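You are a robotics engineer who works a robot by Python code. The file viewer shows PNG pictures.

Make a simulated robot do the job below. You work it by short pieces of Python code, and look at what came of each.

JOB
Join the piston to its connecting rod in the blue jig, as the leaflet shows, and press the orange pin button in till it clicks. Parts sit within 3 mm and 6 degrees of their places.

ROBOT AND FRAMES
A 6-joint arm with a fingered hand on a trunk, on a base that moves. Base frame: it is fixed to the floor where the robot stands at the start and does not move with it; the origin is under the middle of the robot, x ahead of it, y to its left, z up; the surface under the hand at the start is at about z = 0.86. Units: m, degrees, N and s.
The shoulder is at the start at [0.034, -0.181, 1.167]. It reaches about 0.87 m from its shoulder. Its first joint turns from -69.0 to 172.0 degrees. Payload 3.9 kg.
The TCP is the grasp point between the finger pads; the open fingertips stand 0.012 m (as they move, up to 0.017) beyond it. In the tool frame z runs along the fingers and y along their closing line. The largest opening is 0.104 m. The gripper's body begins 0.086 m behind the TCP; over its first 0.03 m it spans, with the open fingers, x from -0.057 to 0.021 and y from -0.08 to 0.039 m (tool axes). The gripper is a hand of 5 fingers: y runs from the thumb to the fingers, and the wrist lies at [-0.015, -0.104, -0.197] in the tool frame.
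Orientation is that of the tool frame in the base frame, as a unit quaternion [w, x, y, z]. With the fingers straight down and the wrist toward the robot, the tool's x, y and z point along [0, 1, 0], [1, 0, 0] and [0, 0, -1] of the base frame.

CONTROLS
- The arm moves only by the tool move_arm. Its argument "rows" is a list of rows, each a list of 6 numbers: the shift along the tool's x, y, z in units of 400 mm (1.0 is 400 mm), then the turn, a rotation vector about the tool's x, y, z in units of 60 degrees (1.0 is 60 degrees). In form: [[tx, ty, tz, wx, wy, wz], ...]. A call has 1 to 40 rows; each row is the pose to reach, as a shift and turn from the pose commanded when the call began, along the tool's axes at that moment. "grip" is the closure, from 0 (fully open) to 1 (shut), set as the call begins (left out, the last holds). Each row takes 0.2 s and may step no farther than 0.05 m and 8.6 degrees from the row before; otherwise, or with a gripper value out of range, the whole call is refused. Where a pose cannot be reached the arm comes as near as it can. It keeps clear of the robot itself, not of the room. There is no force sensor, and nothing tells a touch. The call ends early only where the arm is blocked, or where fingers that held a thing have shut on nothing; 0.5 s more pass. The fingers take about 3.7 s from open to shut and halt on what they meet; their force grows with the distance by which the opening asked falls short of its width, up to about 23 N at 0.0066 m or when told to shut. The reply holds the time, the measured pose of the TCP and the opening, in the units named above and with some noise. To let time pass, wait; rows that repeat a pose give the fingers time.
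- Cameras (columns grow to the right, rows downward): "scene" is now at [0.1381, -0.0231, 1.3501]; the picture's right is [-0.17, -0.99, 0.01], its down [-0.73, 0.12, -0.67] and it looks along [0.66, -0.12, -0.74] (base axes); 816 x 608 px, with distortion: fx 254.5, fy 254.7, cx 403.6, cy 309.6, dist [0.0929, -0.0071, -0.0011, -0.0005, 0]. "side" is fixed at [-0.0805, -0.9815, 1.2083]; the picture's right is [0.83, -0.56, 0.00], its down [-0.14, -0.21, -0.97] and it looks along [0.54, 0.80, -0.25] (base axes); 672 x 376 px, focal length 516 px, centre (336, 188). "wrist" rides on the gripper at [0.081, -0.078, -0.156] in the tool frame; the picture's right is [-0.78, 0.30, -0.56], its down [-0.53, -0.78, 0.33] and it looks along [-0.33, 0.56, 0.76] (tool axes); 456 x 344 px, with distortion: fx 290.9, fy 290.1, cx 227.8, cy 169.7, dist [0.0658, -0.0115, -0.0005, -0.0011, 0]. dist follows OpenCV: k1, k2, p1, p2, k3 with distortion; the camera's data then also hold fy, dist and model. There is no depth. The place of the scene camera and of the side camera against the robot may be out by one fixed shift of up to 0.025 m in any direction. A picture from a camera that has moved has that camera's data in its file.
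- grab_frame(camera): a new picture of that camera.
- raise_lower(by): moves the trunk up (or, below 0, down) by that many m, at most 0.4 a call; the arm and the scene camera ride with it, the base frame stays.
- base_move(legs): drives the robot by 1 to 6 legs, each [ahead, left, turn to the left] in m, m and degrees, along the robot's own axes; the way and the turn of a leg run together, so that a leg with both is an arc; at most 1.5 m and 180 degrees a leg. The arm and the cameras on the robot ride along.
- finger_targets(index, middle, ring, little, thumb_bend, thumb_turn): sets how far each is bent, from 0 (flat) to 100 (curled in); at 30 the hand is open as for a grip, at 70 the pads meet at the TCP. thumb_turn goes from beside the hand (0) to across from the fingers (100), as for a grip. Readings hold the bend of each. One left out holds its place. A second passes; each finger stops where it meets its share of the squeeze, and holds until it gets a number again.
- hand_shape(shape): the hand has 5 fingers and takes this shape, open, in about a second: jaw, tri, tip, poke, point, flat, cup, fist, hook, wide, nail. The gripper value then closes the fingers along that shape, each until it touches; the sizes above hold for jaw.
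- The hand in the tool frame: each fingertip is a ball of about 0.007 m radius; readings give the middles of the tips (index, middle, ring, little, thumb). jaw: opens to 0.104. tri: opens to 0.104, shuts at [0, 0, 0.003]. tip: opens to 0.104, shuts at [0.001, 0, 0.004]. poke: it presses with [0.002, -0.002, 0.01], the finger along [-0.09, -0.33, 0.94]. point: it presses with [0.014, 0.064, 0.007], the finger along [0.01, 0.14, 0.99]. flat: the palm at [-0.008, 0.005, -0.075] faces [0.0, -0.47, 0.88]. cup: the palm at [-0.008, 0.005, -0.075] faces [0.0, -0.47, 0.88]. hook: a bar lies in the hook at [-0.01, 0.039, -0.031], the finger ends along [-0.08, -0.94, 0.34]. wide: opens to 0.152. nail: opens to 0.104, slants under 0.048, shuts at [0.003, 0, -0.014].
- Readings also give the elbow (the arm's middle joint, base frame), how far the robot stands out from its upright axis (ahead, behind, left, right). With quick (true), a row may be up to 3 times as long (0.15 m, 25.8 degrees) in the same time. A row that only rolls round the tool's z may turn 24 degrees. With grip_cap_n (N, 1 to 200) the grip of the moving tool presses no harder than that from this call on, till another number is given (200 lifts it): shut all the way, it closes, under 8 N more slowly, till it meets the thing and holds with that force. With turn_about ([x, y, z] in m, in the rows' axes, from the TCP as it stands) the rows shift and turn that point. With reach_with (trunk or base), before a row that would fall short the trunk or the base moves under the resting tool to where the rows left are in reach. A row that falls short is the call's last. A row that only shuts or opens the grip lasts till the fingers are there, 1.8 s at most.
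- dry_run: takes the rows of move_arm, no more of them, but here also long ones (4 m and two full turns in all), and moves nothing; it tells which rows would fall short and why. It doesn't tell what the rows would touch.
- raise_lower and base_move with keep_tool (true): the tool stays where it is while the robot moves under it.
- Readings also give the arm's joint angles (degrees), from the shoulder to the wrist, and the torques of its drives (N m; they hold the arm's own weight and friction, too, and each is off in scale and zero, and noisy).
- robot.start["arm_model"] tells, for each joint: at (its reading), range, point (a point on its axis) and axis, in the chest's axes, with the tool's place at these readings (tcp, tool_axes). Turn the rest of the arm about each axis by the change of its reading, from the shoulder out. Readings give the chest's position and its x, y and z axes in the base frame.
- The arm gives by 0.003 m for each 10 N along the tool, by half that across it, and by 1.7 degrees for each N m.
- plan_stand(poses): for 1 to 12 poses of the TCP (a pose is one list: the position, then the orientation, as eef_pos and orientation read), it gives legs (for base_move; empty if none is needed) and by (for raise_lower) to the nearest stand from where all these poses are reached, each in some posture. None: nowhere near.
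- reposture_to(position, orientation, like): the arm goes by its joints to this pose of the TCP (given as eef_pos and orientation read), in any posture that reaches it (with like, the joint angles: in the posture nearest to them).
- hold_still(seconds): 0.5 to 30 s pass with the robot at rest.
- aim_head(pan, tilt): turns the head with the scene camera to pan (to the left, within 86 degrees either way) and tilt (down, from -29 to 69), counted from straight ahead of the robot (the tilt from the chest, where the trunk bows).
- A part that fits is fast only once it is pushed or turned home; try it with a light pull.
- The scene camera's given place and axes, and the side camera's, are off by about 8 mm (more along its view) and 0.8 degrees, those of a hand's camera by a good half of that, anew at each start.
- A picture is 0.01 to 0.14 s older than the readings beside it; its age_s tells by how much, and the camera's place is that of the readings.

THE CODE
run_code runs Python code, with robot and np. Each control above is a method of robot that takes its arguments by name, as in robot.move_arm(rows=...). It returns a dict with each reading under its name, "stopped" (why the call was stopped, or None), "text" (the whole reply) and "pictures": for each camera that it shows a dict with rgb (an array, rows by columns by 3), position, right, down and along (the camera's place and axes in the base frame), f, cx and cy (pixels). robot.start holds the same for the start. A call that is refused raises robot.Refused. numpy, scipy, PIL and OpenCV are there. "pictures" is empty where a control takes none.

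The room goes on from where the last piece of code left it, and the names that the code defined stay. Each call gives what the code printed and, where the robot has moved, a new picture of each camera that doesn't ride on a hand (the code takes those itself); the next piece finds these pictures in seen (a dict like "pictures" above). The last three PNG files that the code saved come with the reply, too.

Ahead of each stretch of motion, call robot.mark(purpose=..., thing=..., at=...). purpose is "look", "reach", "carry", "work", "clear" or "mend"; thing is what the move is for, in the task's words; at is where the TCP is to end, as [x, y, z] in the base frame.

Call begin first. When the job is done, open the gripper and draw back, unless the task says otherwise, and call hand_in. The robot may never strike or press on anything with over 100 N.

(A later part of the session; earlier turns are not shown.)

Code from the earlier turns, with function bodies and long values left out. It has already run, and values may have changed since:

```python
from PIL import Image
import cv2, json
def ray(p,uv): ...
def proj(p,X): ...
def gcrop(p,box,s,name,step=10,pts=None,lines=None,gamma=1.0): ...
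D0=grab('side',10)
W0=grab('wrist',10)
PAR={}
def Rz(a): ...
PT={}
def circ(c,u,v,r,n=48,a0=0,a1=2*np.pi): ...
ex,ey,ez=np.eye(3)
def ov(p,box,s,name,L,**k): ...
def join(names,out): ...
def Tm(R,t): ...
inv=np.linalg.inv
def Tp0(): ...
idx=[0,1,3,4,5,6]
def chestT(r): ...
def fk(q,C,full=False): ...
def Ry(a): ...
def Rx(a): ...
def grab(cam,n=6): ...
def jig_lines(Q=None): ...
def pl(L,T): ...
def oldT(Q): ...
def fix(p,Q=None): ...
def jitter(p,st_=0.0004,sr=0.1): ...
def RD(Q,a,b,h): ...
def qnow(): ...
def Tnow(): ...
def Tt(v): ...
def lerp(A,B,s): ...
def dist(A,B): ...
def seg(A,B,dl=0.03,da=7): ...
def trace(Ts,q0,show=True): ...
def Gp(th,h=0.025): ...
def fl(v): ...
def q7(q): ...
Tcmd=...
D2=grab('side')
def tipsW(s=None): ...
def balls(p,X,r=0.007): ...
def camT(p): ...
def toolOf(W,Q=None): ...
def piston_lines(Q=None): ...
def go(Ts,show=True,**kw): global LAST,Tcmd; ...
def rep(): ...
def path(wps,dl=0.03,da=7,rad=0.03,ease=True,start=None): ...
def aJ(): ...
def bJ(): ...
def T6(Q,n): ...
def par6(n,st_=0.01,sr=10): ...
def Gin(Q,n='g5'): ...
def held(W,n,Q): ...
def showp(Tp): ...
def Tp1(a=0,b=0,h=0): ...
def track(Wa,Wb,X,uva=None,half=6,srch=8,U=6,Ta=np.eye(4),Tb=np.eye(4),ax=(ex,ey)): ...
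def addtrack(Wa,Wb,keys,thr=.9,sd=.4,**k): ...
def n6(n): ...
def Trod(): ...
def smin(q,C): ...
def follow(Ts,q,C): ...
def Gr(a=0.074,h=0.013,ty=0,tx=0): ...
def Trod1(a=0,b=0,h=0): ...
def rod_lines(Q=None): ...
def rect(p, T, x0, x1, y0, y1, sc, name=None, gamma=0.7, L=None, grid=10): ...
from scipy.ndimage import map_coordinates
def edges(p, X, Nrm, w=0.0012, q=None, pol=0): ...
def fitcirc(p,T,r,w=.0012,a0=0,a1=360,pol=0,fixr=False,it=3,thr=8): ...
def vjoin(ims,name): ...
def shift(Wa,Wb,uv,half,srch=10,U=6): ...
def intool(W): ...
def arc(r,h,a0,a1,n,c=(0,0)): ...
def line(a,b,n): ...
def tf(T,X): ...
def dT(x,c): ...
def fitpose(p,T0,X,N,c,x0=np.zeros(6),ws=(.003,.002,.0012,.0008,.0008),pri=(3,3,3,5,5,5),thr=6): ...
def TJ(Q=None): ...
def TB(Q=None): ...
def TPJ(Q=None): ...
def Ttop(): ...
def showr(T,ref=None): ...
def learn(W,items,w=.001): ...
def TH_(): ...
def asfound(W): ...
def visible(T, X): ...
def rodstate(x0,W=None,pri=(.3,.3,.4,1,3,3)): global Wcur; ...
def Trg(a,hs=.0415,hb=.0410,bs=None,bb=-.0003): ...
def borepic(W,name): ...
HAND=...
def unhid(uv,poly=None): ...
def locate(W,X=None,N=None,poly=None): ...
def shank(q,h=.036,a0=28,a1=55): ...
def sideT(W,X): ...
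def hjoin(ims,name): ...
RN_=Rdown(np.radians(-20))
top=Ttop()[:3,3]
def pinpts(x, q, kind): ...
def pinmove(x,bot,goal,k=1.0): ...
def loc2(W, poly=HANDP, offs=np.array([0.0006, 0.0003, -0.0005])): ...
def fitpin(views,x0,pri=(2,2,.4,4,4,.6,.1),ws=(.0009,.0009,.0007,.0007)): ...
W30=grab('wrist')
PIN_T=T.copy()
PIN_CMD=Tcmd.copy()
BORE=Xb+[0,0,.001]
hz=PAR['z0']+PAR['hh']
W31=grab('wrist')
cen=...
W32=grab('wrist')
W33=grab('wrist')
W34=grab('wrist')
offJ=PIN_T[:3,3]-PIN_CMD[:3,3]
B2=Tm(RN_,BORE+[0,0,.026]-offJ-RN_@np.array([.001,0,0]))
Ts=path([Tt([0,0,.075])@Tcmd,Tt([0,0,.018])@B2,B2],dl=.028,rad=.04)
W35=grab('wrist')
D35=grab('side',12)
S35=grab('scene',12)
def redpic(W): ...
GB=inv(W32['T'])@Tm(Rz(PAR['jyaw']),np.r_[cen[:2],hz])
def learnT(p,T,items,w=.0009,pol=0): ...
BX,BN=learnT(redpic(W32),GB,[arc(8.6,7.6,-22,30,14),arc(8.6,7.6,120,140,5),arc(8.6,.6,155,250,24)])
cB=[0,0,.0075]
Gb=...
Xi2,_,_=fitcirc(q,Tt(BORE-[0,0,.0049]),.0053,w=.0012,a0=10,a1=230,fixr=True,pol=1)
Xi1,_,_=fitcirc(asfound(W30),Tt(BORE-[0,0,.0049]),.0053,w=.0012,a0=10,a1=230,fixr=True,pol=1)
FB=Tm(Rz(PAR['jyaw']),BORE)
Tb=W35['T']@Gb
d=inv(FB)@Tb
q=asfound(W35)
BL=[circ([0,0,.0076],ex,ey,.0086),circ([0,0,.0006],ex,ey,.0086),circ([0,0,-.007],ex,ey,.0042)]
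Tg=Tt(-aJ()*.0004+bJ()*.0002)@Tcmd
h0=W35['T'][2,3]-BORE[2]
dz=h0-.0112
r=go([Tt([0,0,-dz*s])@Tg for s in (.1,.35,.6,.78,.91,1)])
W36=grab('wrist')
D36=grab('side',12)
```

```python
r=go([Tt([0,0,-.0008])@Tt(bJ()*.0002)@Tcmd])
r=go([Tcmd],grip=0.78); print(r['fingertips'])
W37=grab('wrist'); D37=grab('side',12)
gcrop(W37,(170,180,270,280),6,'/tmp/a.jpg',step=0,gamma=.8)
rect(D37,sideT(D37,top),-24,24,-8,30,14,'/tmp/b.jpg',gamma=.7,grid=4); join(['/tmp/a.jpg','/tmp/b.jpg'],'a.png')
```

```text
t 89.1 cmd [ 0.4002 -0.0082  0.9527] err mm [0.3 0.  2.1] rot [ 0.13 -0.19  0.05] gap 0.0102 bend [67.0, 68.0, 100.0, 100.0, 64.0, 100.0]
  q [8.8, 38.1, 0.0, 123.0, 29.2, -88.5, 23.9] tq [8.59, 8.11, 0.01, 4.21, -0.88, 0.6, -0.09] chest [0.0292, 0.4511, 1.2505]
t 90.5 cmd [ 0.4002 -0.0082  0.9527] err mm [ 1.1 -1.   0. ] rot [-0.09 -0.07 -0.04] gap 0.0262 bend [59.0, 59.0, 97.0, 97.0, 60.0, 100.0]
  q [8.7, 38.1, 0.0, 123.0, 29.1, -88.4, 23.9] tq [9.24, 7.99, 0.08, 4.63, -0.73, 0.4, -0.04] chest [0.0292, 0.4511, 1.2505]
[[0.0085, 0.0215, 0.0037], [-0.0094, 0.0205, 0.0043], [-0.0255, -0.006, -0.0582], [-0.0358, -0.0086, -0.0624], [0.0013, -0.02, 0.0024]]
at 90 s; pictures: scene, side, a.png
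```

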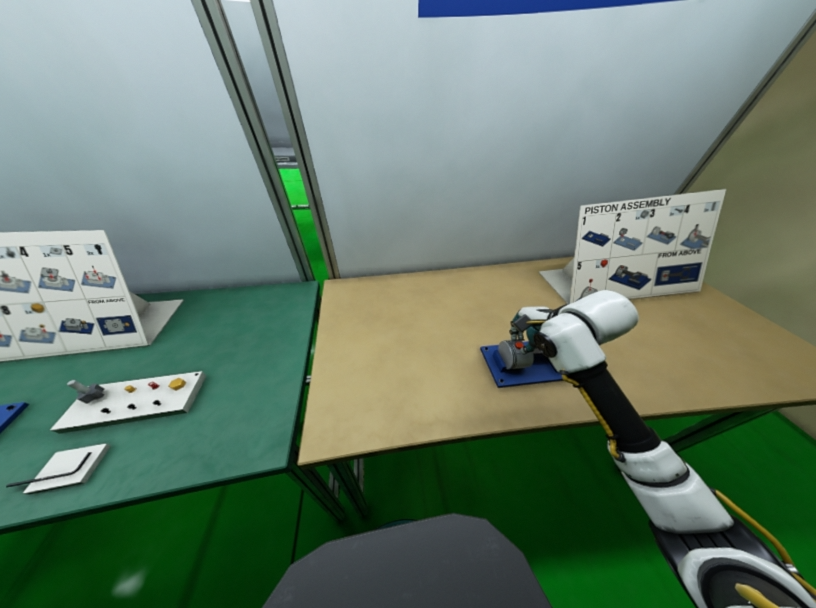

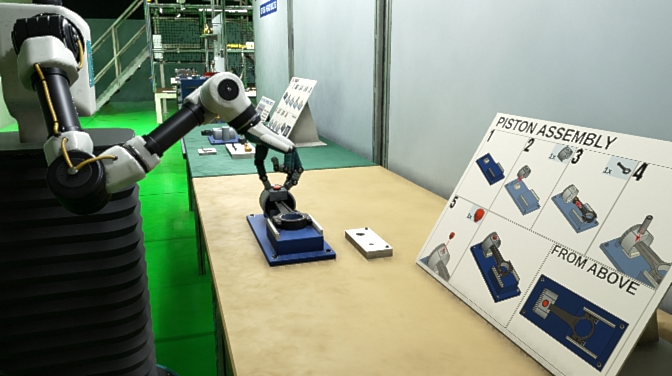

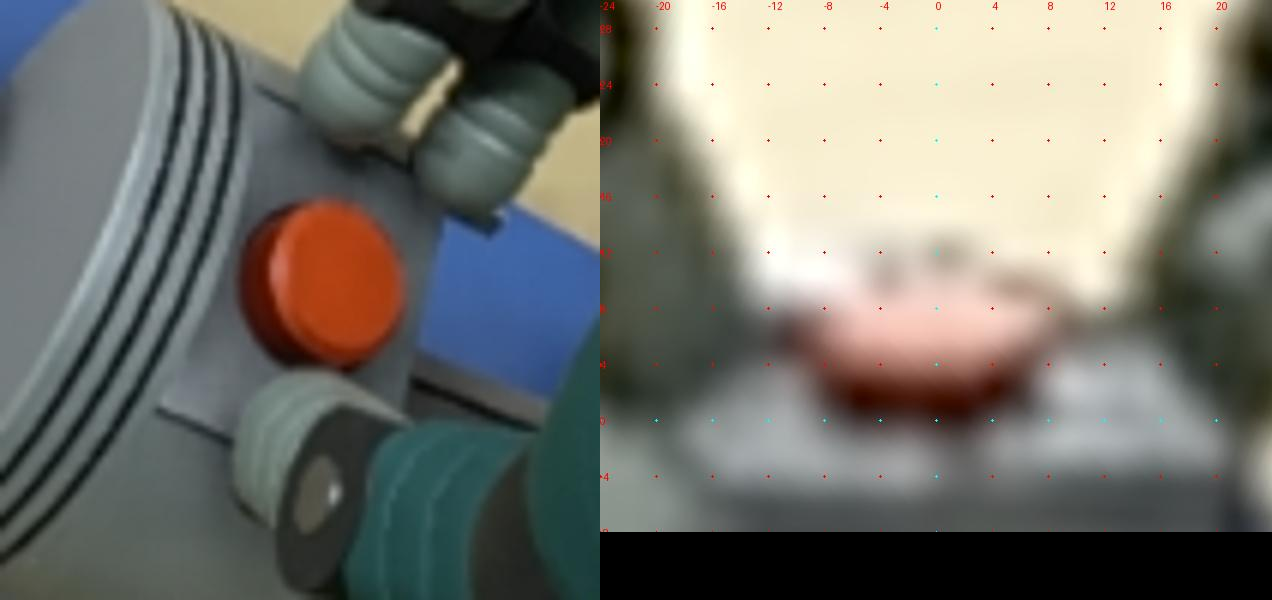

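```python
def proud(W,a0=-120,a1=30,h=.006):
    q=asfound(W); X,_,uv=fitcirc(q,Tt(BORE+[0,0,h-.0006]),.0086,w=.0011,a0=a0,a1=a1,fixr=True)
    c=fix(q)['position']; d=ray(fix(q),uv); s=((BORE-c)[:2]@d[:2])/(d[:2]@d[:2]); Y=c+s*d-BORE; print('proud mm %.2f'%(Y[2]*1000+.6),'side',Y[:2]*1000); return Y[2]+.0006
# edge model of the piston as seen from this posture, tied to the bore
q30=asfound(W30); TP_=Tt(BORE-top)@Ttop()
def ring(a,r,t0,t1,n):
    t=np.radians(np.linspace(t0,t1,n)); return np.stack([0*t+a,r*np.sin(t),r*np.cos(t)-29.6],1)/1000,np.tile(ex,(n,1))
QX,QN=learn(q30,[(TP_,line((-13,-19.1,0),(0,-19.1,0),10)),(TP_,line((-12,19.1,0),(-6,19.1,0),6)),(TP_,line((15.2,-9,0),(15.2,8,0),12)),(TP_,ring(-24.3,35.4,-12,12,10))])
def loc3(W,offs):
    W['T']=Tt(offs)@Tcmd; q=asfound(W)
    Tw,x=fitpose(q,np.eye(4),QX,QN,top,ws=(.001,.0007,.0005,.0005),pri=(1,1,.3,.1,.1,.1),thr=10); W['T']=inv(Tw)@W['T']; print(' off',((W['T'][:3,3]-Tcmd[:3,3])*1000).round(2)); return W['T']
loc3(W37,offJ+[0,0,.0007]); hb=proud(W37)
offJ=np.array([.001,0,-.0006])
K1=Tm(RN_,BORE+[0,0,hb+.014]-offJ-RN_@np.array([.002,-.002,.010]))
robot.mark(purpose='work',thing='orange pin button',at=fl(K1[:3,3]-[0,0,.017]))
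r=go(path([Tt([0,0,.012])@Tcmd,K1],dl=.01,rad=.005))
r=robot.hand_shape(shape='poke'); LAST=r; rep(); print(r['fingertips'])
```

```text
8 0.21 | 1 0.98 | 12 0.17 | 0 0.12 | 
pose [ 0.36  0.57 -0.03  0.    0.    0.  ] sd [0.08 0.22 0.29 0.1  0.1  0.1 ] n 20 med px 0.03
 off [ 0.89 -0.79 -0.23]
circle c mm [0.41 0.11] r 8.6 n 72 med 0.09
proud mm 6.08 side [0.3892 0.164 ]
t 91.7 cmd [ 0.4015 -0.0104  0.9723] err mm [-1.1  0.7 -0.6] rot [ 0.    0.   -0.04] gap 0.0236 bend [61.0, 61.0, 95.0, 96.0, 60.0, 100.0]
  q [10.8, 39.9, 0.0, 124.0, 31.5, -90.7, 25.2] tq [10.22, 9.14, 0.03, 4.88, -0.84, 0.6, -0.03] chest [0.0294, 0.4508, 1.2505]
t 93.3 cmd [ 0.4015 -0.0104  0.9723] err mm [-1.3  0.8 -0.7] rot [ 0.    0.   -0.04] gap 0.0002 bend [69.0, 92.0, 92.0, 92.0, 100.0, 94.0]
  q [10.7, 39.9, 0.0, 124.0, 31.4, -90.7, 25.2] tq [9.7, 9.22, 0.11, 4.8, -0.92, 0.57, -0.05] chest [0.0293, 0.4509, 1.2505]
[[0.0023, 0.0048, 0.004], [-0.0097, -0.0035, -0.0449], [-0.0249, -0.0068, -0.0501], [-0.0386, -0.0089, -0.056], [0.0109, -0.0005, -0.0387]]
at 93 s; pictures: scene, side
```

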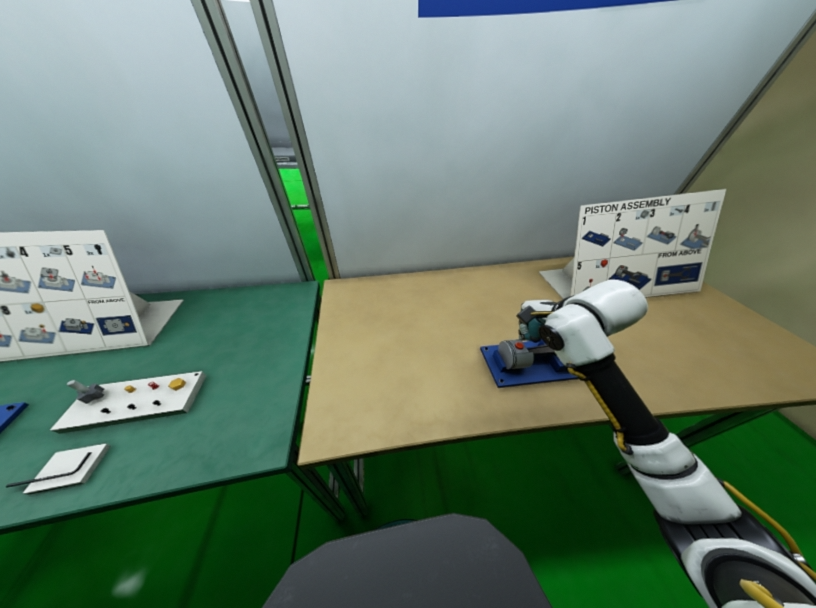

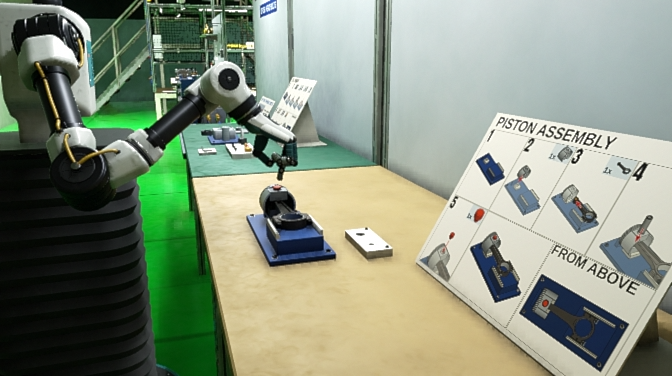

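```python
W38=grab('wrist'); D38=grab('side',12); T=loc3(W38,offJ); proud(W38)
print(robot.dry_run(rows=[[0,0,0,0,0,0]])['text'])
tipw=tf(T,np.array(LAST['fingertips'])[:1]); print('tip in bore frame',tf(inv(FB),tipw)*1000, tipw)
q=asfound(W38)
ov(q,(160,170,290,280),5.5,'/tmp/a.jpg',balls(q,tipw),step=0,gamma=.8)
Ts_=sideT(D38,top); rect(D38,Ts_,-24,34,-8,50,10,'/tmp/b.jpg',gamma=.7,grid=4,L=[tf(inv(Ts_),l) for l in balls(D38,tipw)]); join(['/tmp/a.jpg','/tmp/b.jpg'],'a.png')
```

```text
pose [ 0.41  0.08  0.05  0.   -0.    0.01] sd [0.09 0.21 0.3  0.1  0.1  0.1 ] n 16 med px 0.09
 off [ 0.59 -0.08 -0.65]
circle c mm [0.49 0.15] r 8.6 n 61 med 0.14
proud mm 6.08 side [0.4731 0.1979]
every row is in reach
fingertips at the last pose, as now bent (base frame): [[0.406, -0.01, 0.968], [0.396, -0.018, 1.017], [0.386, -0.032, 1.022], [0.38, -0.044, 1.028], [0.405, 0.0, 1.011]]
tip in bore frame [[ 0.4008  6.4282 26.0306]] [[ 0.4073 -0.0099  0.9677]]
at 93 s; pictures: scene, side, a.png
```

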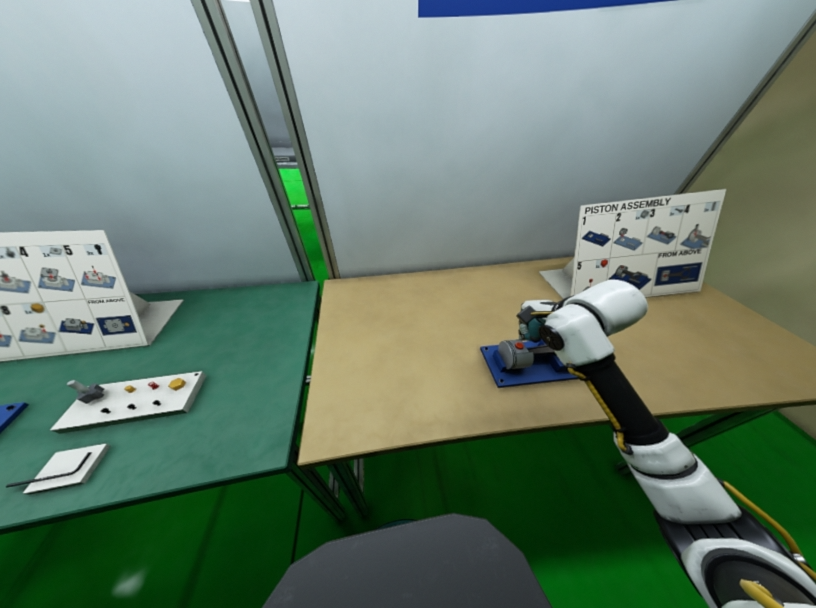

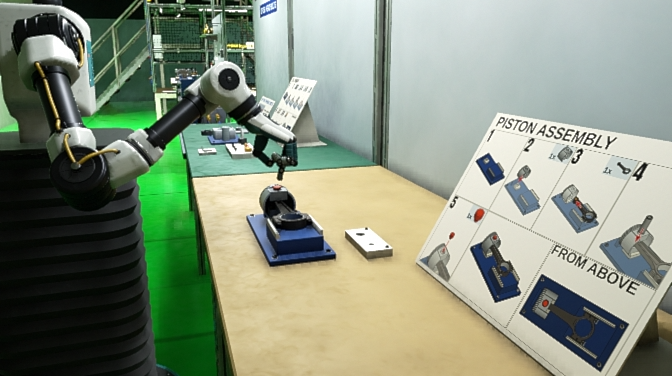

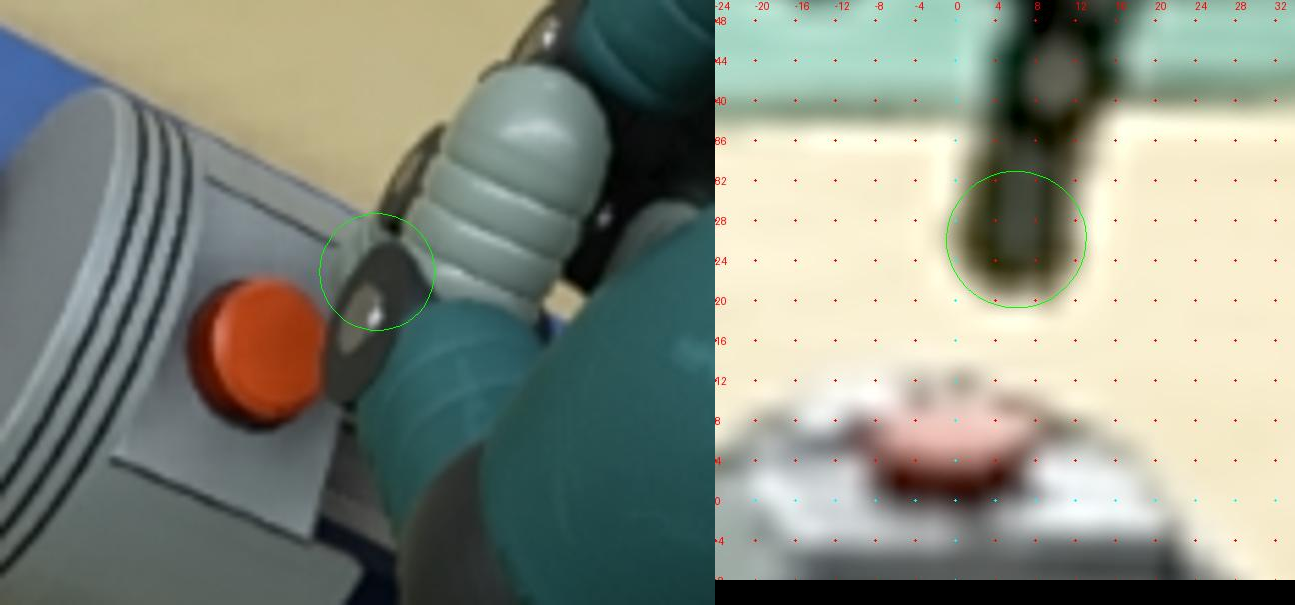

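```python
K2=Tt(-aJ()*.0008-bJ()*.0062-ez*.011)@Tcmd
r=go(path([K2],dl=.006)); print(r['fingertips'][0])
tq0=np.array(r['joint torques'])[idx]
def force():
    T,ps,ax=fk(qnow(),chestT(LAST),True); Jv=np.cross(ax,T[:3,3]-ps); w=np.array([1/.5,1/.5,1/.3,1/.08,1/.08,1/.05])
    F=np.linalg.lstsq(Jv*w[:,None],(np.array(LAST['joint torques'])[idx]-tq0)*w,rcond=None)[0]; print('  force N',F.round(1)); return F
tip=tf(inv(FB)@Tt([.0006,0,-.0006])@Tcmd,np.array(r['fingertips'][0]))*1000; print(tip)
if np.hypot(*tip[:2])<2:
    r=go([Tt([0,0,-z])@K2 for z in (.0015,.003,.0045,.006,.0075,.009)]); print(r['fingertips'][0]); force()
W39=grab('wrist'); D39=grab('side',12)
def presspic(W,D):
    gcrop(W,(160,170,290,280),5,'/tmp/a.jpg',step=0,gamma=.8)
    rect(D,Ts_,-24,24,-8,30,14,'/tmp/b.jpg',gamma=.7,grid=4); join(['/tmp/a.jpg','/tmp/b.jpg'],'a.png')
presspic(W39,D39)
```

```text
t 94.5 cmd [ 0.3957 -0.0079  0.9613] err mm [-0.6  0.2  0.7] rot [ 0.    0.   -0.04] gap 0.0002 bend [71.0, 93.0, 95.0, 96.0, 100.0, 100.0]
  q [8.1, 40.5, 0.0, 124.7, 31.0, -88.7, 25.9] tq [9.3, 9.55, 0.12, 5.05, -0.79, 0.71, 0.03] chest [0.0292, 0.4509, 1.2505]
[0.0021, 0.0007, 0.0023]
[-0.589  -3.8852 16.778 ]
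at 94 s; pictures: scene, side, a.png
```

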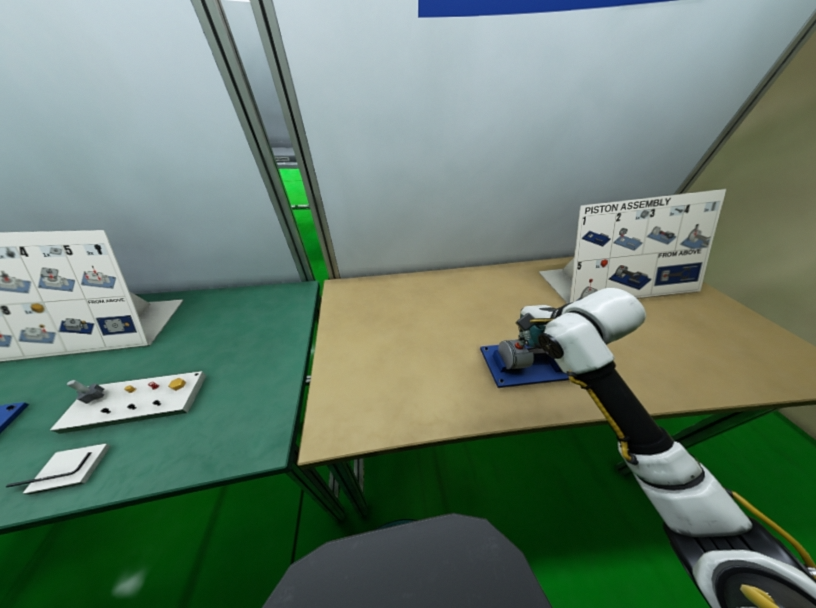

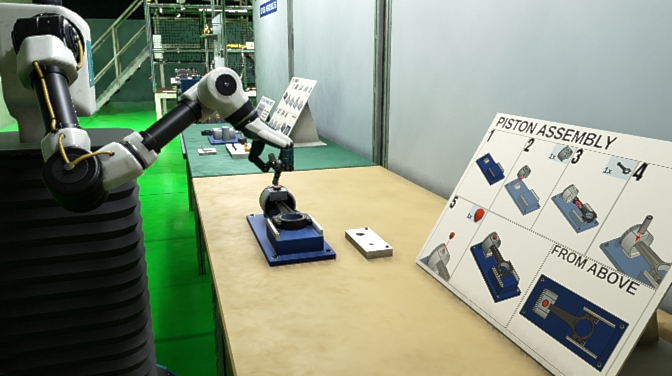

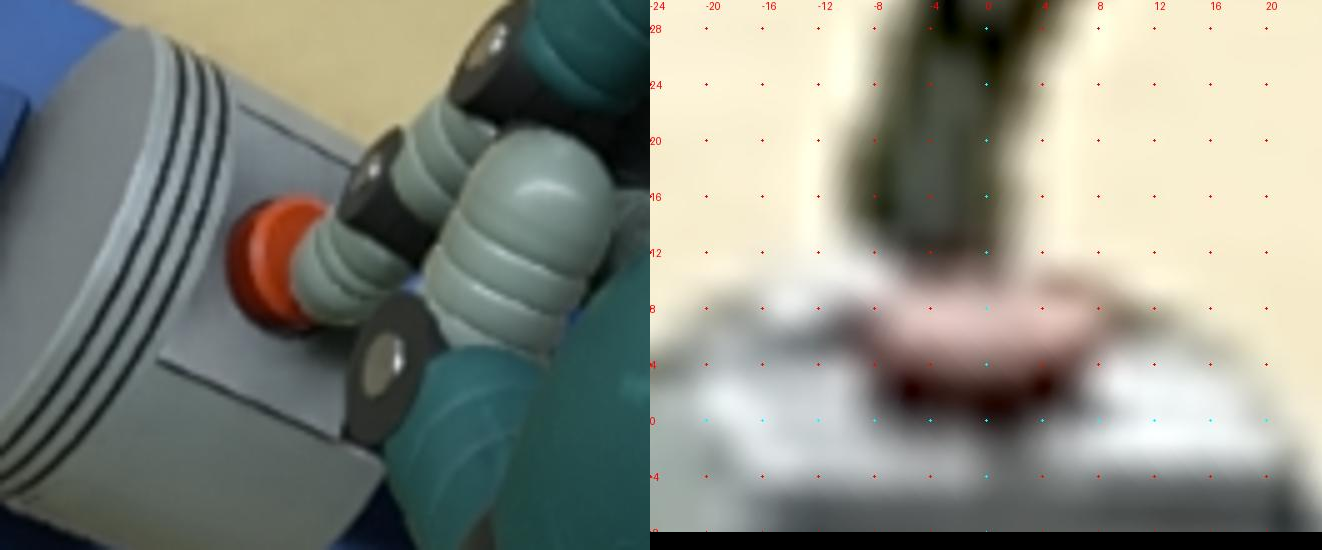

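```python
K3=Tt(bJ()*.0037)@K2
r=go([Tt([0,0,-z])@K3 for z in (.001,.0025,.0045,.0065,.0085,.010)]); print(r['fingertips'][0]); force()
W40=grab('wrist'); D40=grab('side',12); presspic(W40,D40)
```

```text
t 96.1 cmd [ 0.3993 -0.0089  0.9513] err mm [1.9 1.2 5.8] rot [-0.11 -0.64  0.05] gap 0.0002 bend [71.0, 93.0, 95.0, 96.0, 100.0, 100.0]
  q [8.6, 38.8, 0.0, 123.2, 29.7, -87.8, 24.3] tq [3.92, 7.17, 0.15, 1.41, -0.05, -0.68, -0.2] chest [0.0278, 0.4523, 1.2508]
[0.0021, -0.0017, 0.0033]
  force N [ -0.8  -1.1 -11.9]
at 96 s; pictures: scene, side, a.png
```

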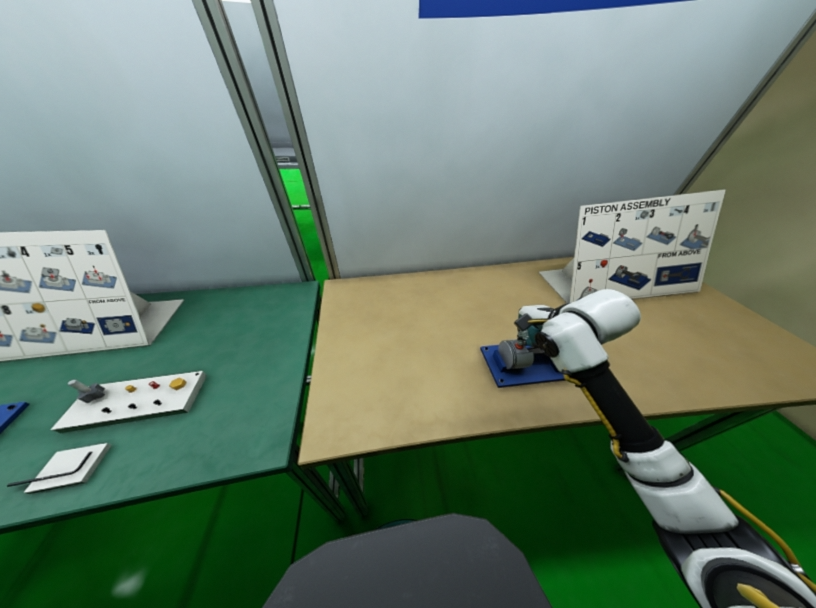

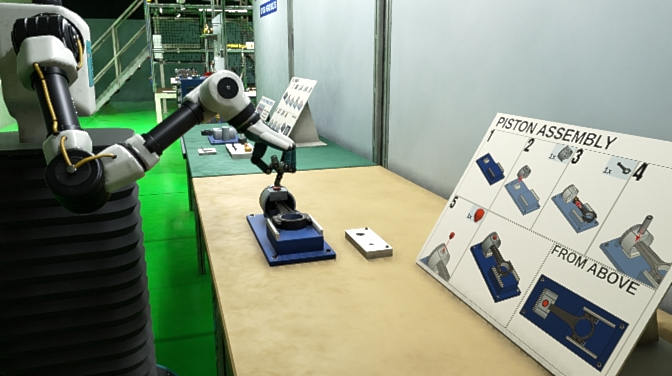

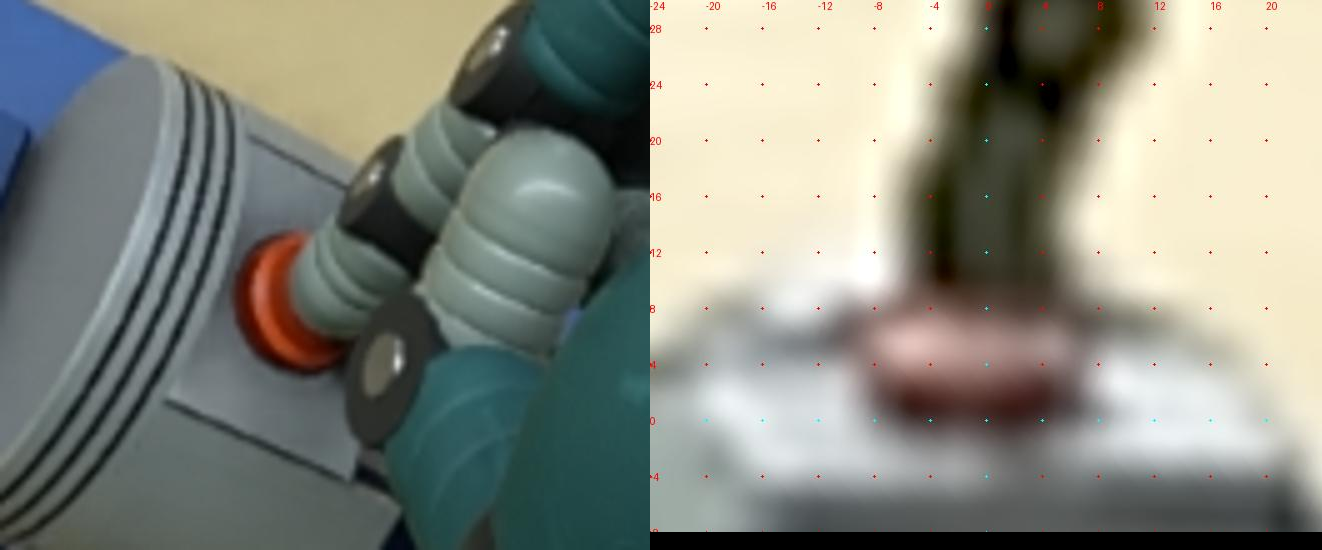

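```python
def hl(W,T0):
    W['T']=T0; q=asfound(W)
    import io,contextlib
    with contextlib.redirect_stdout(io.StringIO()):
        Tw,x=fitpose(q,np.eye(4),QX[:14],QN[:14],top,ws=(.002,.0012,.0007,.0005),pri=(1.5,1.5,.3,.1,.1,.1),thr=10)
    W['T']=inv(Tw)@W['T']; f=fix(asfound(W)); v=f['position']-BORE; v[2]=0; v/=np.linalg.norm(v)
    hs=np.linspace(-.005,.010,151); prof=0
    for a in np.radians(np.linspace(-25,25,11)):
        uv=proj(f,BORE+.0083*(Rz(a)@v)+np.outer(hs,ez)); prof=prof+map_coordinates(W['rgb'][...,1].astype(float),[uv[:,1],uv[:,0]],order=3)/11
    g=np.gradient(prof); rim=hs[g[:70].argmin()]; e=hs[50+g[50:].argmax()]
    print('  rim %.1f top edge %.1f diff %.1f'%(rim*1000,e*1000,(e-rim)*1000)); return (e-rim)*1000
def sideh(D):
    hs=np.linspace(0,.009,91); f=fix(D); prof=0
    for x in np.linspace(-.005,.004,7):
        uv=proj(f,tf(Ts_,np.stack([0*hs+x,hs,0*hs],1))); prof=prof+map_coordinates(D['rgb'].astype(float).mean(2),[uv[:,1],uv[:,0]],order=3)/7
    print('  side edge %.1f'%(hs[np.gradient(prof).argmax()]*1000))
hl(W38,W38['T']); sideh(D38); hl(W39,toolOf(W39)); sideh(D39); hl(W40,toolOf(W40)); sideh(D40)
r=go([Tt([0,0,-z])@K3 for z in (.0115,.013,.0145)]); print(r['fingertips'][0]); force()
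W41=grab('wrist'); D41=grab('side',12); hl(W41,toolOf(W41)); sideh(D41); presspic(W41,D41)
```

```text
rim -2.8 top edge 4.4 diff 7.2
  side edge 4.3
  rim -4.2 top edge 2.6 diff 6.8
  side edge 5.1
  rim -0.1 top edge 5.1 diff 5.2
  side edge 3.5
t 97.3 cmd [ 0.3993 -0.0089  0.9468] err mm [ 2.   1.1 10.2] rot [-0.26 -1.02  0.05] gap 0.0002 bend [71.0, 93.0, 95.0, 96.0, 100.0, 100.0]
  q [8.3, 38.9, 0.0, 123.2, 29.6, -87.2, 24.4] tq [0.5, 6.57, -0.04, -0.16, 0.6, -1.53, -0.23] chest [0.0281, 0.4533, 1.2505]
[0.0021, -0.0017, 0.0033]
  force N [ -2.2  -0.2 -17.7]
  rim -0.9 top edge 4.2 diff 5.1
  side edge 3.5
at 97 s; pictures: scene, side, a.png
```

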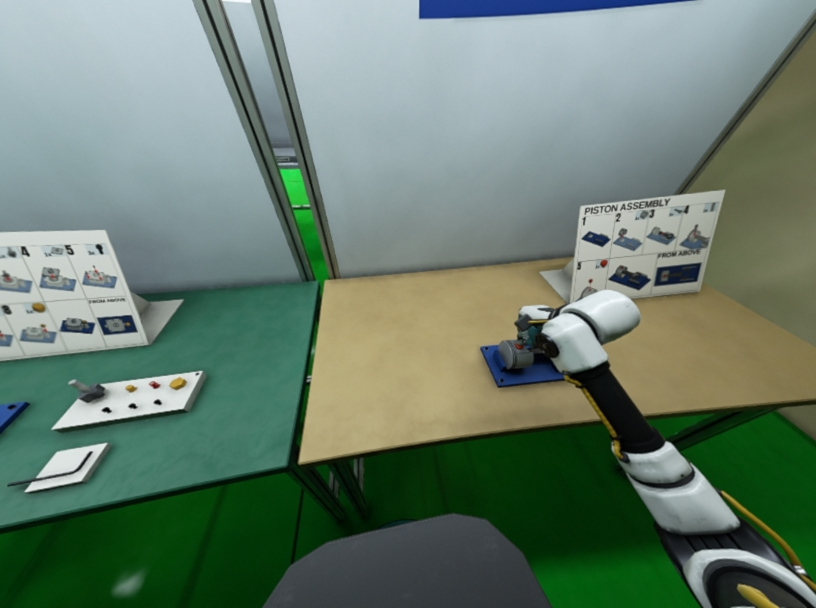

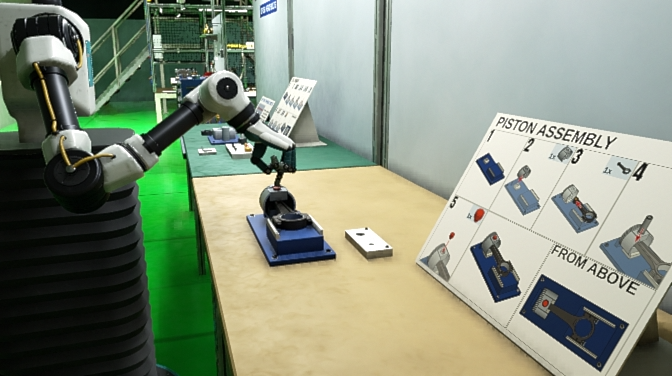

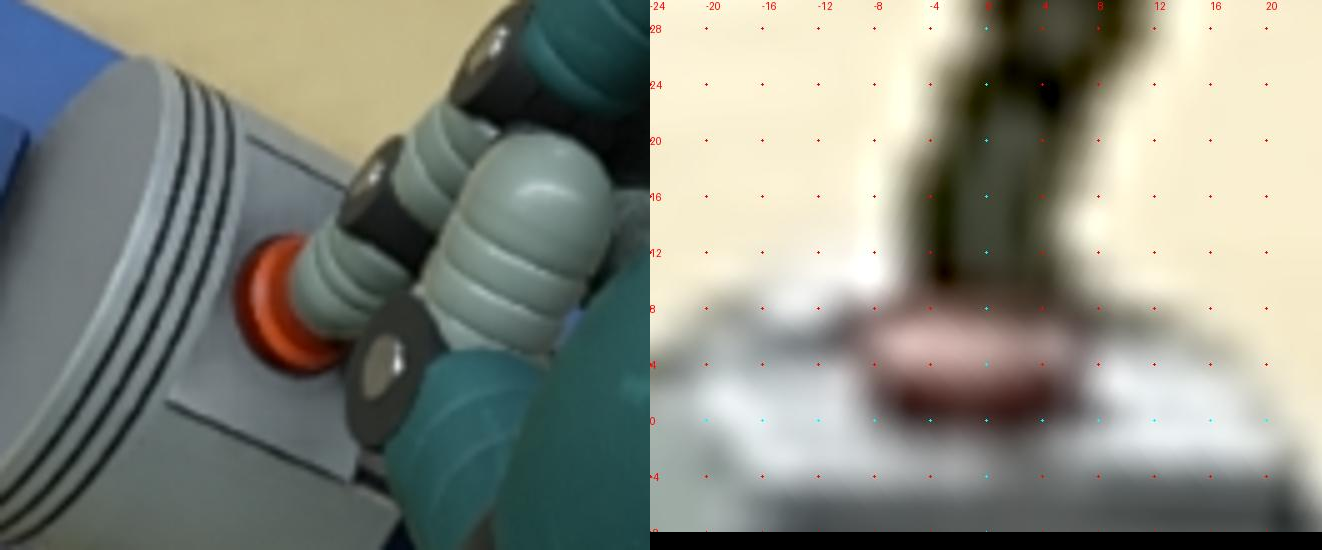

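```python
r=go([Tt([0,0,-z])@K3 for z in (.0165,.0185,.020)]); print(r['fingertips'][0]); force()
W42=grab('wrist'); D42=grab('side',12); hl(W42,toolOf(W42)); sideh(D42)
if not r['stopped']:
    robot.mark(purpose='clear',thing='orange pin button',at=fl(K3[:3,3]+[0,0,.02]))
    r=go(path([Tt([0,0,.018])@K3],dl=.009))
    W43=grab('wrist'); D43=grab('side',12); loc3(W43,offJ); proud(W43,a0=-120,a1=30,h=.0042); hl(W43,W43['T']); sideh(D43)
    ims=[rect(asfound(W),FB,-18,22,-20,20,10,None,gamma=.8,grid=100) for W in (W37,W43)]+[rect(D,Ts_,-18,18,-8,16,14,None,gamma=.7,grid=4) for D in (D38,D43)]; hjoin(ims,'a.png')
```

```text
t 98.2 cmd [ 0.3993 -0.0089  0.9413] err mm [ 2.2 -0.2 15.6] rot [-0.48 -1.31  0.05] gap 0.0002 bend [71.0, 93.0, 95.0, 96.0, 100.0, 100.0]
  q [8.1, 38.9, 0.0, 123.1, 29.3, -86.6, 24.4] tq [-3.09, 3.86, 0.01, -2.82, 1.26, -2.25, -0.42] chest [0.0279, 0.4553, 1.2504]
[0.003, -0.0019, 0.0017]
  force N [ -0.8  -0.9 -27.1]
  rim -2.9 top edge 2.0 diff 4.9
  side edge 3.5
t 99.9 cmd [ 0.3993 -0.0089  0.9793] err mm [ 1.4 -0.4  1.2] rot [0.   0.   0.05] gap 0.0002 bend [71.0, 93.0, 95.0, 96.0, 100.0, 100.0]
  q [11.0, 41.0, 0.0, 124.9, 32.4, -91.3, 26.2] tq [10.17, 8.61, 0.04, 4.54, -0.92, 0.6, -0.05] chest [0.0288, 0.4542, 1.2498]
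pose [ 0.11  0.59  0.02 -0.   -0.01 -0.  ] sd [0.09 0.2  0.3  0.1  0.1  0.1 ] n 18 med px 0.06
 off [ 0.9  -0.59 -0.62]
circle c mm [ 0.28 -0.35] r 8.6 n 67 med 0.09
proud mm 4.91 side [0.1139 0.0488]
  rim -3.0 top edge 3.0 diff 6.0
  side edge 3.5
at 100 s; pictures: scene, side, a.png
```

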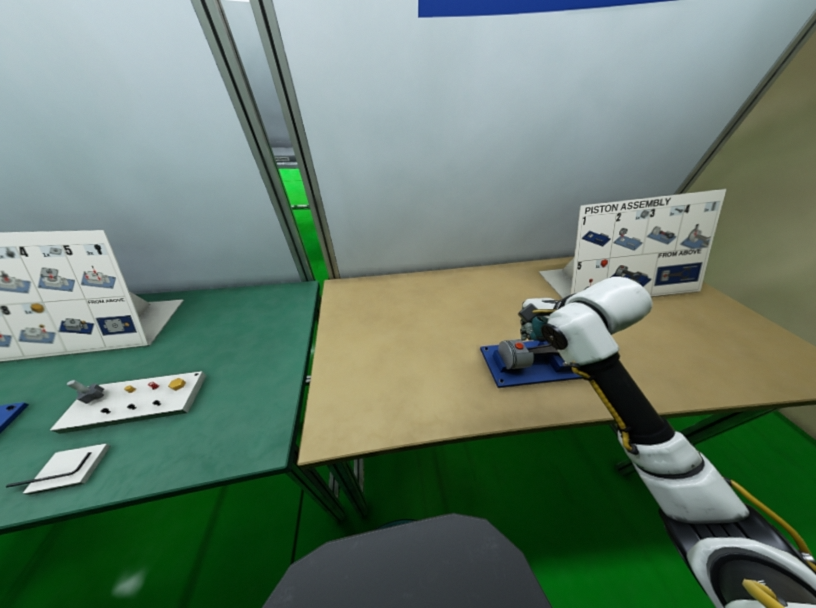

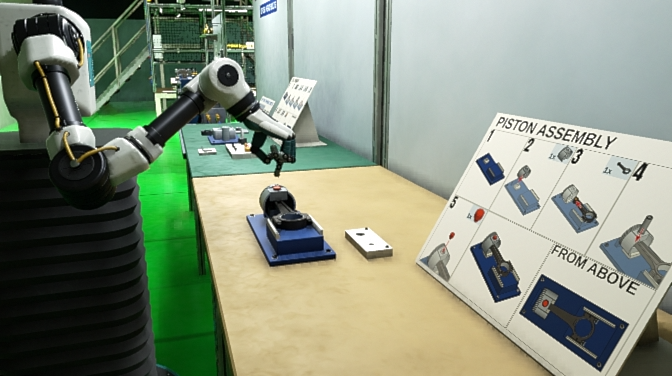

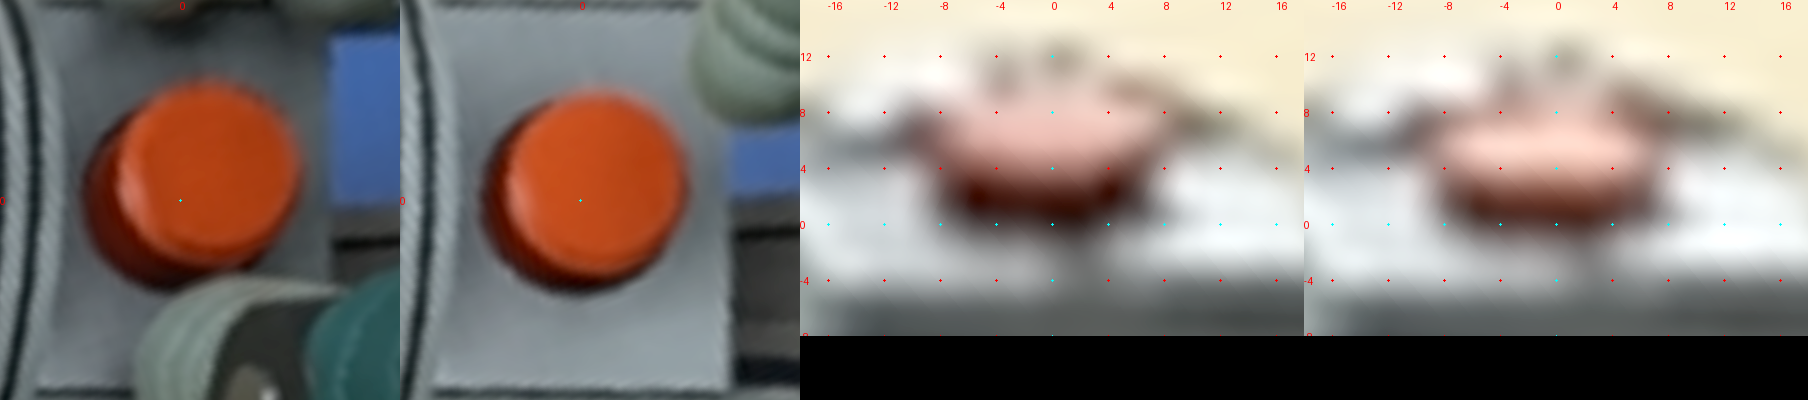

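```python
def cylsil(p,T,h0,h1,r=.0087,c=.0007):
    uv=proj(fix(p),tf(T,np.r_[circ([0,0,h0],ex,ey,r),circ([0,0,h1-c],ex,ey,r),circ([0,0,h1],ex,ey,r-c)])).astype(np.float32); hl_=cv2.convexHull(uv)[:,0]; return np.r_[hl_,hl_[:1]]
Tf=Tp0()@Tm(np.stack([ey,ez,ex],1),[PAR['qf'],0,PAR['qp']])
Dm=dict(D0); Dm['rgb']=((D0['rgb'].astype(float)+D2['rgb'])/2).astype(np.uint8); Dm.pop('flt',None)
names=[]
for i,p_ in enumerate((.004,.005)):
    gcrop(Dm,(324,274,342,296),22,'/tmp/%d.jpg'%i,step=0,lines=[cylsil(D0,Tf,0,p_),proj(fix(D0),tf(Tf,circ([0,0,p_],ex,ey,.008))),proj(fix(D0),np.array([PT[k](PAR) for k in ('qcBR','qoBR','qoBL','qcBL')]))]); names.append('/tmp/%d.jpg'%i)
gcrop(Dm,(324,274,342,296),22,'/tmp/2.jpg',step=0)
gcrop(W0,(186,224,202,246),22,'/tmp/3.jpg',step=0,lines=[cylsil(W0,Tf,0,.004),cylsil(W0,Tf,0,.005),proj(fix(W0),np.array([PT[k](PAR) for k in ('qoBR','qoBL')]))])
gcrop(W0,(186,224,202,246),22,'/tmp/4.jpg',step=0)
join(names+['/tmp/2.jpg','/tmp/3.jpg','/tmp/4.jpg'],'a.png')
# sliver area seen past the boss in W0
a=W0['rgb'].astype(float); rg=a[...,0]-a[...,1]; gb=a[...,1]-a[...,2]
bg=np.r_[np.c_[gb[223:228,189:198].ravel(),rg[223:228,189:198].ravel()],np.c_[gb[240:243,191:200].ravel(),rg[240:243,191:200].ravel()]]; cf=np.polyfit(bg[:,0],bg[:,1],1)
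ex_=rg-np.polyval(cf,gb); print('sliver px^2',ex_[228:240,190:198].sum()/ex_[123:126,163:166].mean())
e=proj(fix(W0),np.array([PT[k](PAR) for k in ('qoBR','qoBL')]))
for p_ in (.004,.0045,.005,.0055):
    half=np.float32([e[0],e[1],e[1]+[20,0],e[0]+[20,0]]); print(p_,cv2.intersectConvexConvex(cylsil(W0,Tf,0,p_)[:-1],half)[0])
# rectified along the view: pin depth, button in holder, button in piston
def alongT(q,X):
    v=X-fix(q)['position']; t=np.hypot(*v[:2])/-v[2]; print('tan',round(t,3)); return Tm(Rz(np.arctan2(v[1],v[0])),X)
ims=[]
for W,X in ((W30,BORE),(W31,np.r_[cen[:2],hz]),(W37,BORE),(W43,BORE)):
    q=asfound(W); ims.append(rect(q,alongT(q,X),-12,17,-12,12,16,None,gamma=.7,grid=2))
hjoin(ims,'b.png')
```

```text
sliver px^2 1.5190261701994807
0.004 0.0016448094975203276
0.0045 0.7402177453041077
0.005 2.026726484298706
0.0055 3.6318304538726807
tan 0.678
tan 0.643
tan 0.692
tan 0.597
at 100 s; pictures: a.png, b.png
```

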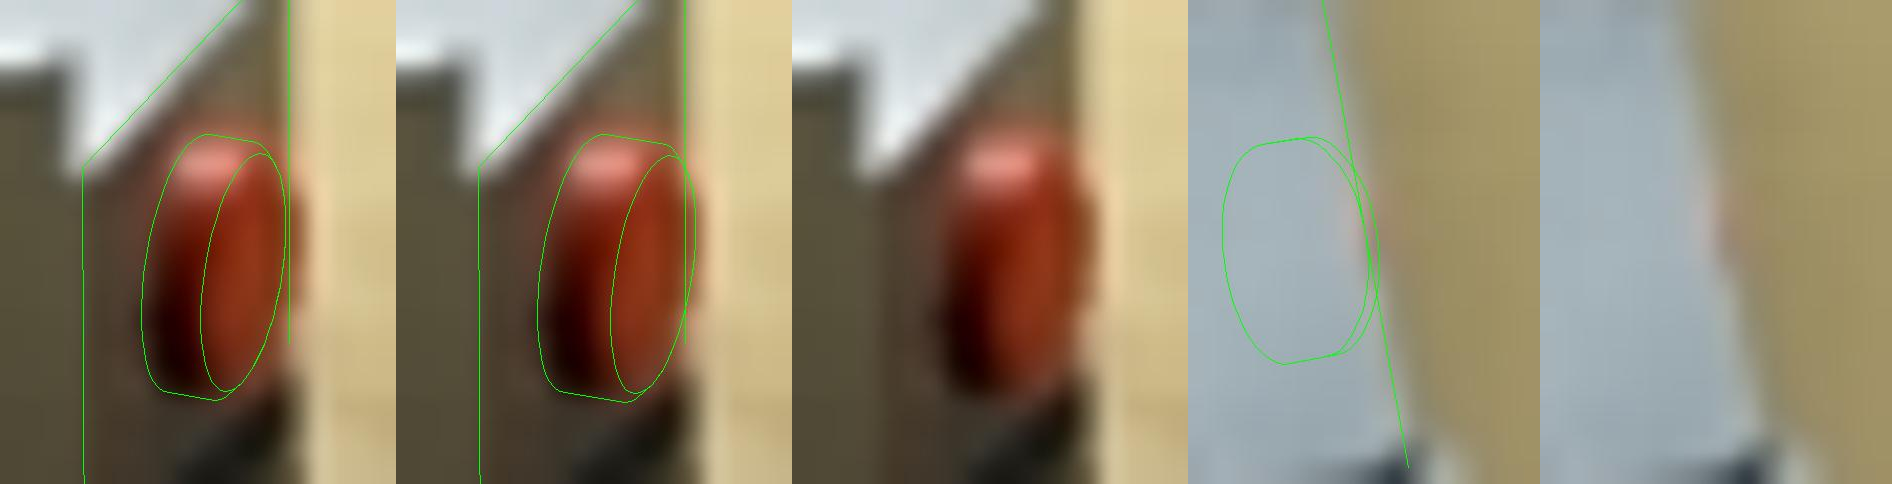

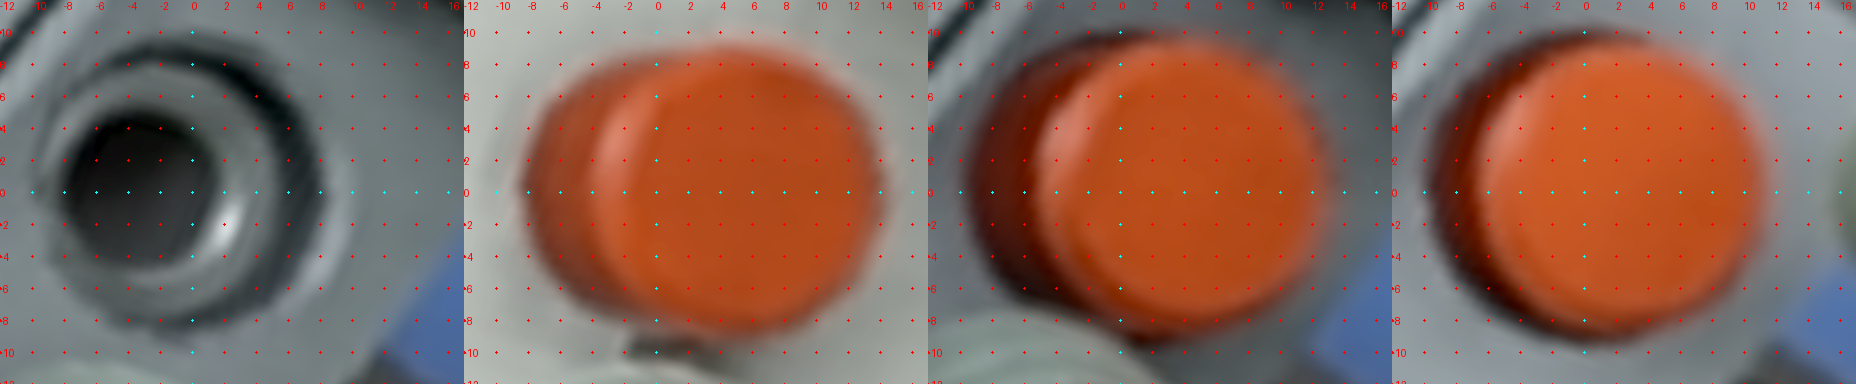

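```python
K5=Tm(RN_,[0.4002,-0.0082,0.9532])
robot.mark(purpose='work',thing='orange pin button',at=fl(K5[:3,3]))
r=robot.hand_shape(shape='tri'); LAST=r; print(r['fingertips'])
r=go(path([K5],dl=.005),grip=0.72,grip_cap_n=8); print(r['fingertips'])
W44=grab('wrist')
r=go([K5],grip=1.0,grip_cap_n=6); print(r['fingertips'])
W45=grab('wrist'); D45=grab('side',8)
r=go([Tt([0,0,z])@K5 for z in (.001,.002,.003)]); print(r['fingertips']); force()
W46=grab('wrist'); D46=grab('side',8)
ims=[Image.fromarray(W['rgb']).crop((175,185,265,270)).resize((450,425),Image.BICUBIC) for W in (W45,W46)]+[rect(D,Ts_,-22,22,-22,20,10,None,gamma=.7,grid=4) for D in (D45,D46)]; hjoin(ims,'a.png')
print('piston shift px',shift(D43,D46,(280,207),9,3))
```

```text
[[0.0084, 0.0537, 0.0041], [-0.0091, 0.0513, 0.0032], [-0.0246, -0.0069, -0.0549], [-0.037, -0.0075, -0.0627], [0.0002, -0.0562, 0.0028]]
t 102.9 cmd [ 0.4002 -0.0082  0.9532] err mm [0.8 0.3 1.2] rot [ 0.   0.  -0.2] gap 0.0309 bend [59.0, 59.0, 95.0, 96.0, 58.0, 100.0]
  q [8.8, 37.8, 0.0, 123.0, 29.0, -88.7, 23.8] tq [10.3, 8.3, 0.06, 4.84, -0.89, 0.65, -0.07] chest [0.0287, 0.4544, 1.2498]
[[0.0092, 0.0215, 0.0039], [-0.0087, 0.0212, 0.0032], [-0.0246, -0.0069, -0.0549], [-0.037, -0.0075, -0.0627], [0.0009, -0.0216, 0.0029]]
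t 104.7 cmd [ 0.4002 -0.0082  0.9532] err mm [0.6 0.4 1.6] rot [ 0.   0.  -0.2] gap 0.0135 bend [69.0, 66.0, 100.0, 100.0, 65.0, 100.0]
  q [8.8, 37.9, 0.0, 123.0, 29.1, -88.7, 23.8] tq [9.61, 9.01, 0.01, 4.7, -0.77, 0.71, 0.0] chest [0.0285, 0.4544, 1.2498]
[[0.0087, 0.0095, 0.0034], [-0.0097, 0.0136, 0.0032], [-0.0249, -0.0059, -0.0623], [-0.0361, -0.0078, -0.0678], [-0.0002, -0.0126, 0.0026]]
t 105.8 cmd [ 0.4002 -0.0082  0.9562] err mm [0.4 0.  0.2] rot [-0.09 -0.07  0.05] gap 0.0089 bend [70.0, 67.0, 100.0, 100.0, 67.0, 100.0]
  q [9.1, 38.1, 0.0, 123.2, 29.4, -88.9, 24.0] tq [9.2, 9.04, 0.04, 4.32, -0.67, 0.28, -0.04] chest [0.0286, 0.4546, 1.2498]
[[0.0079, 0.0078, 0.0028], [-0.0088, 0.0123, 0.003], [-0.0255, -0.0061, -0.0628], [-0.0366, -0.0064, -0.0672], [0.0009, -0.0086, 0.0024]]
  force N [-1.2 -0.  -1.6]
piston shift px (array([0., 0.]), 0.9777431488037109)
at 106 s; pictures: scene, side, a.png
```

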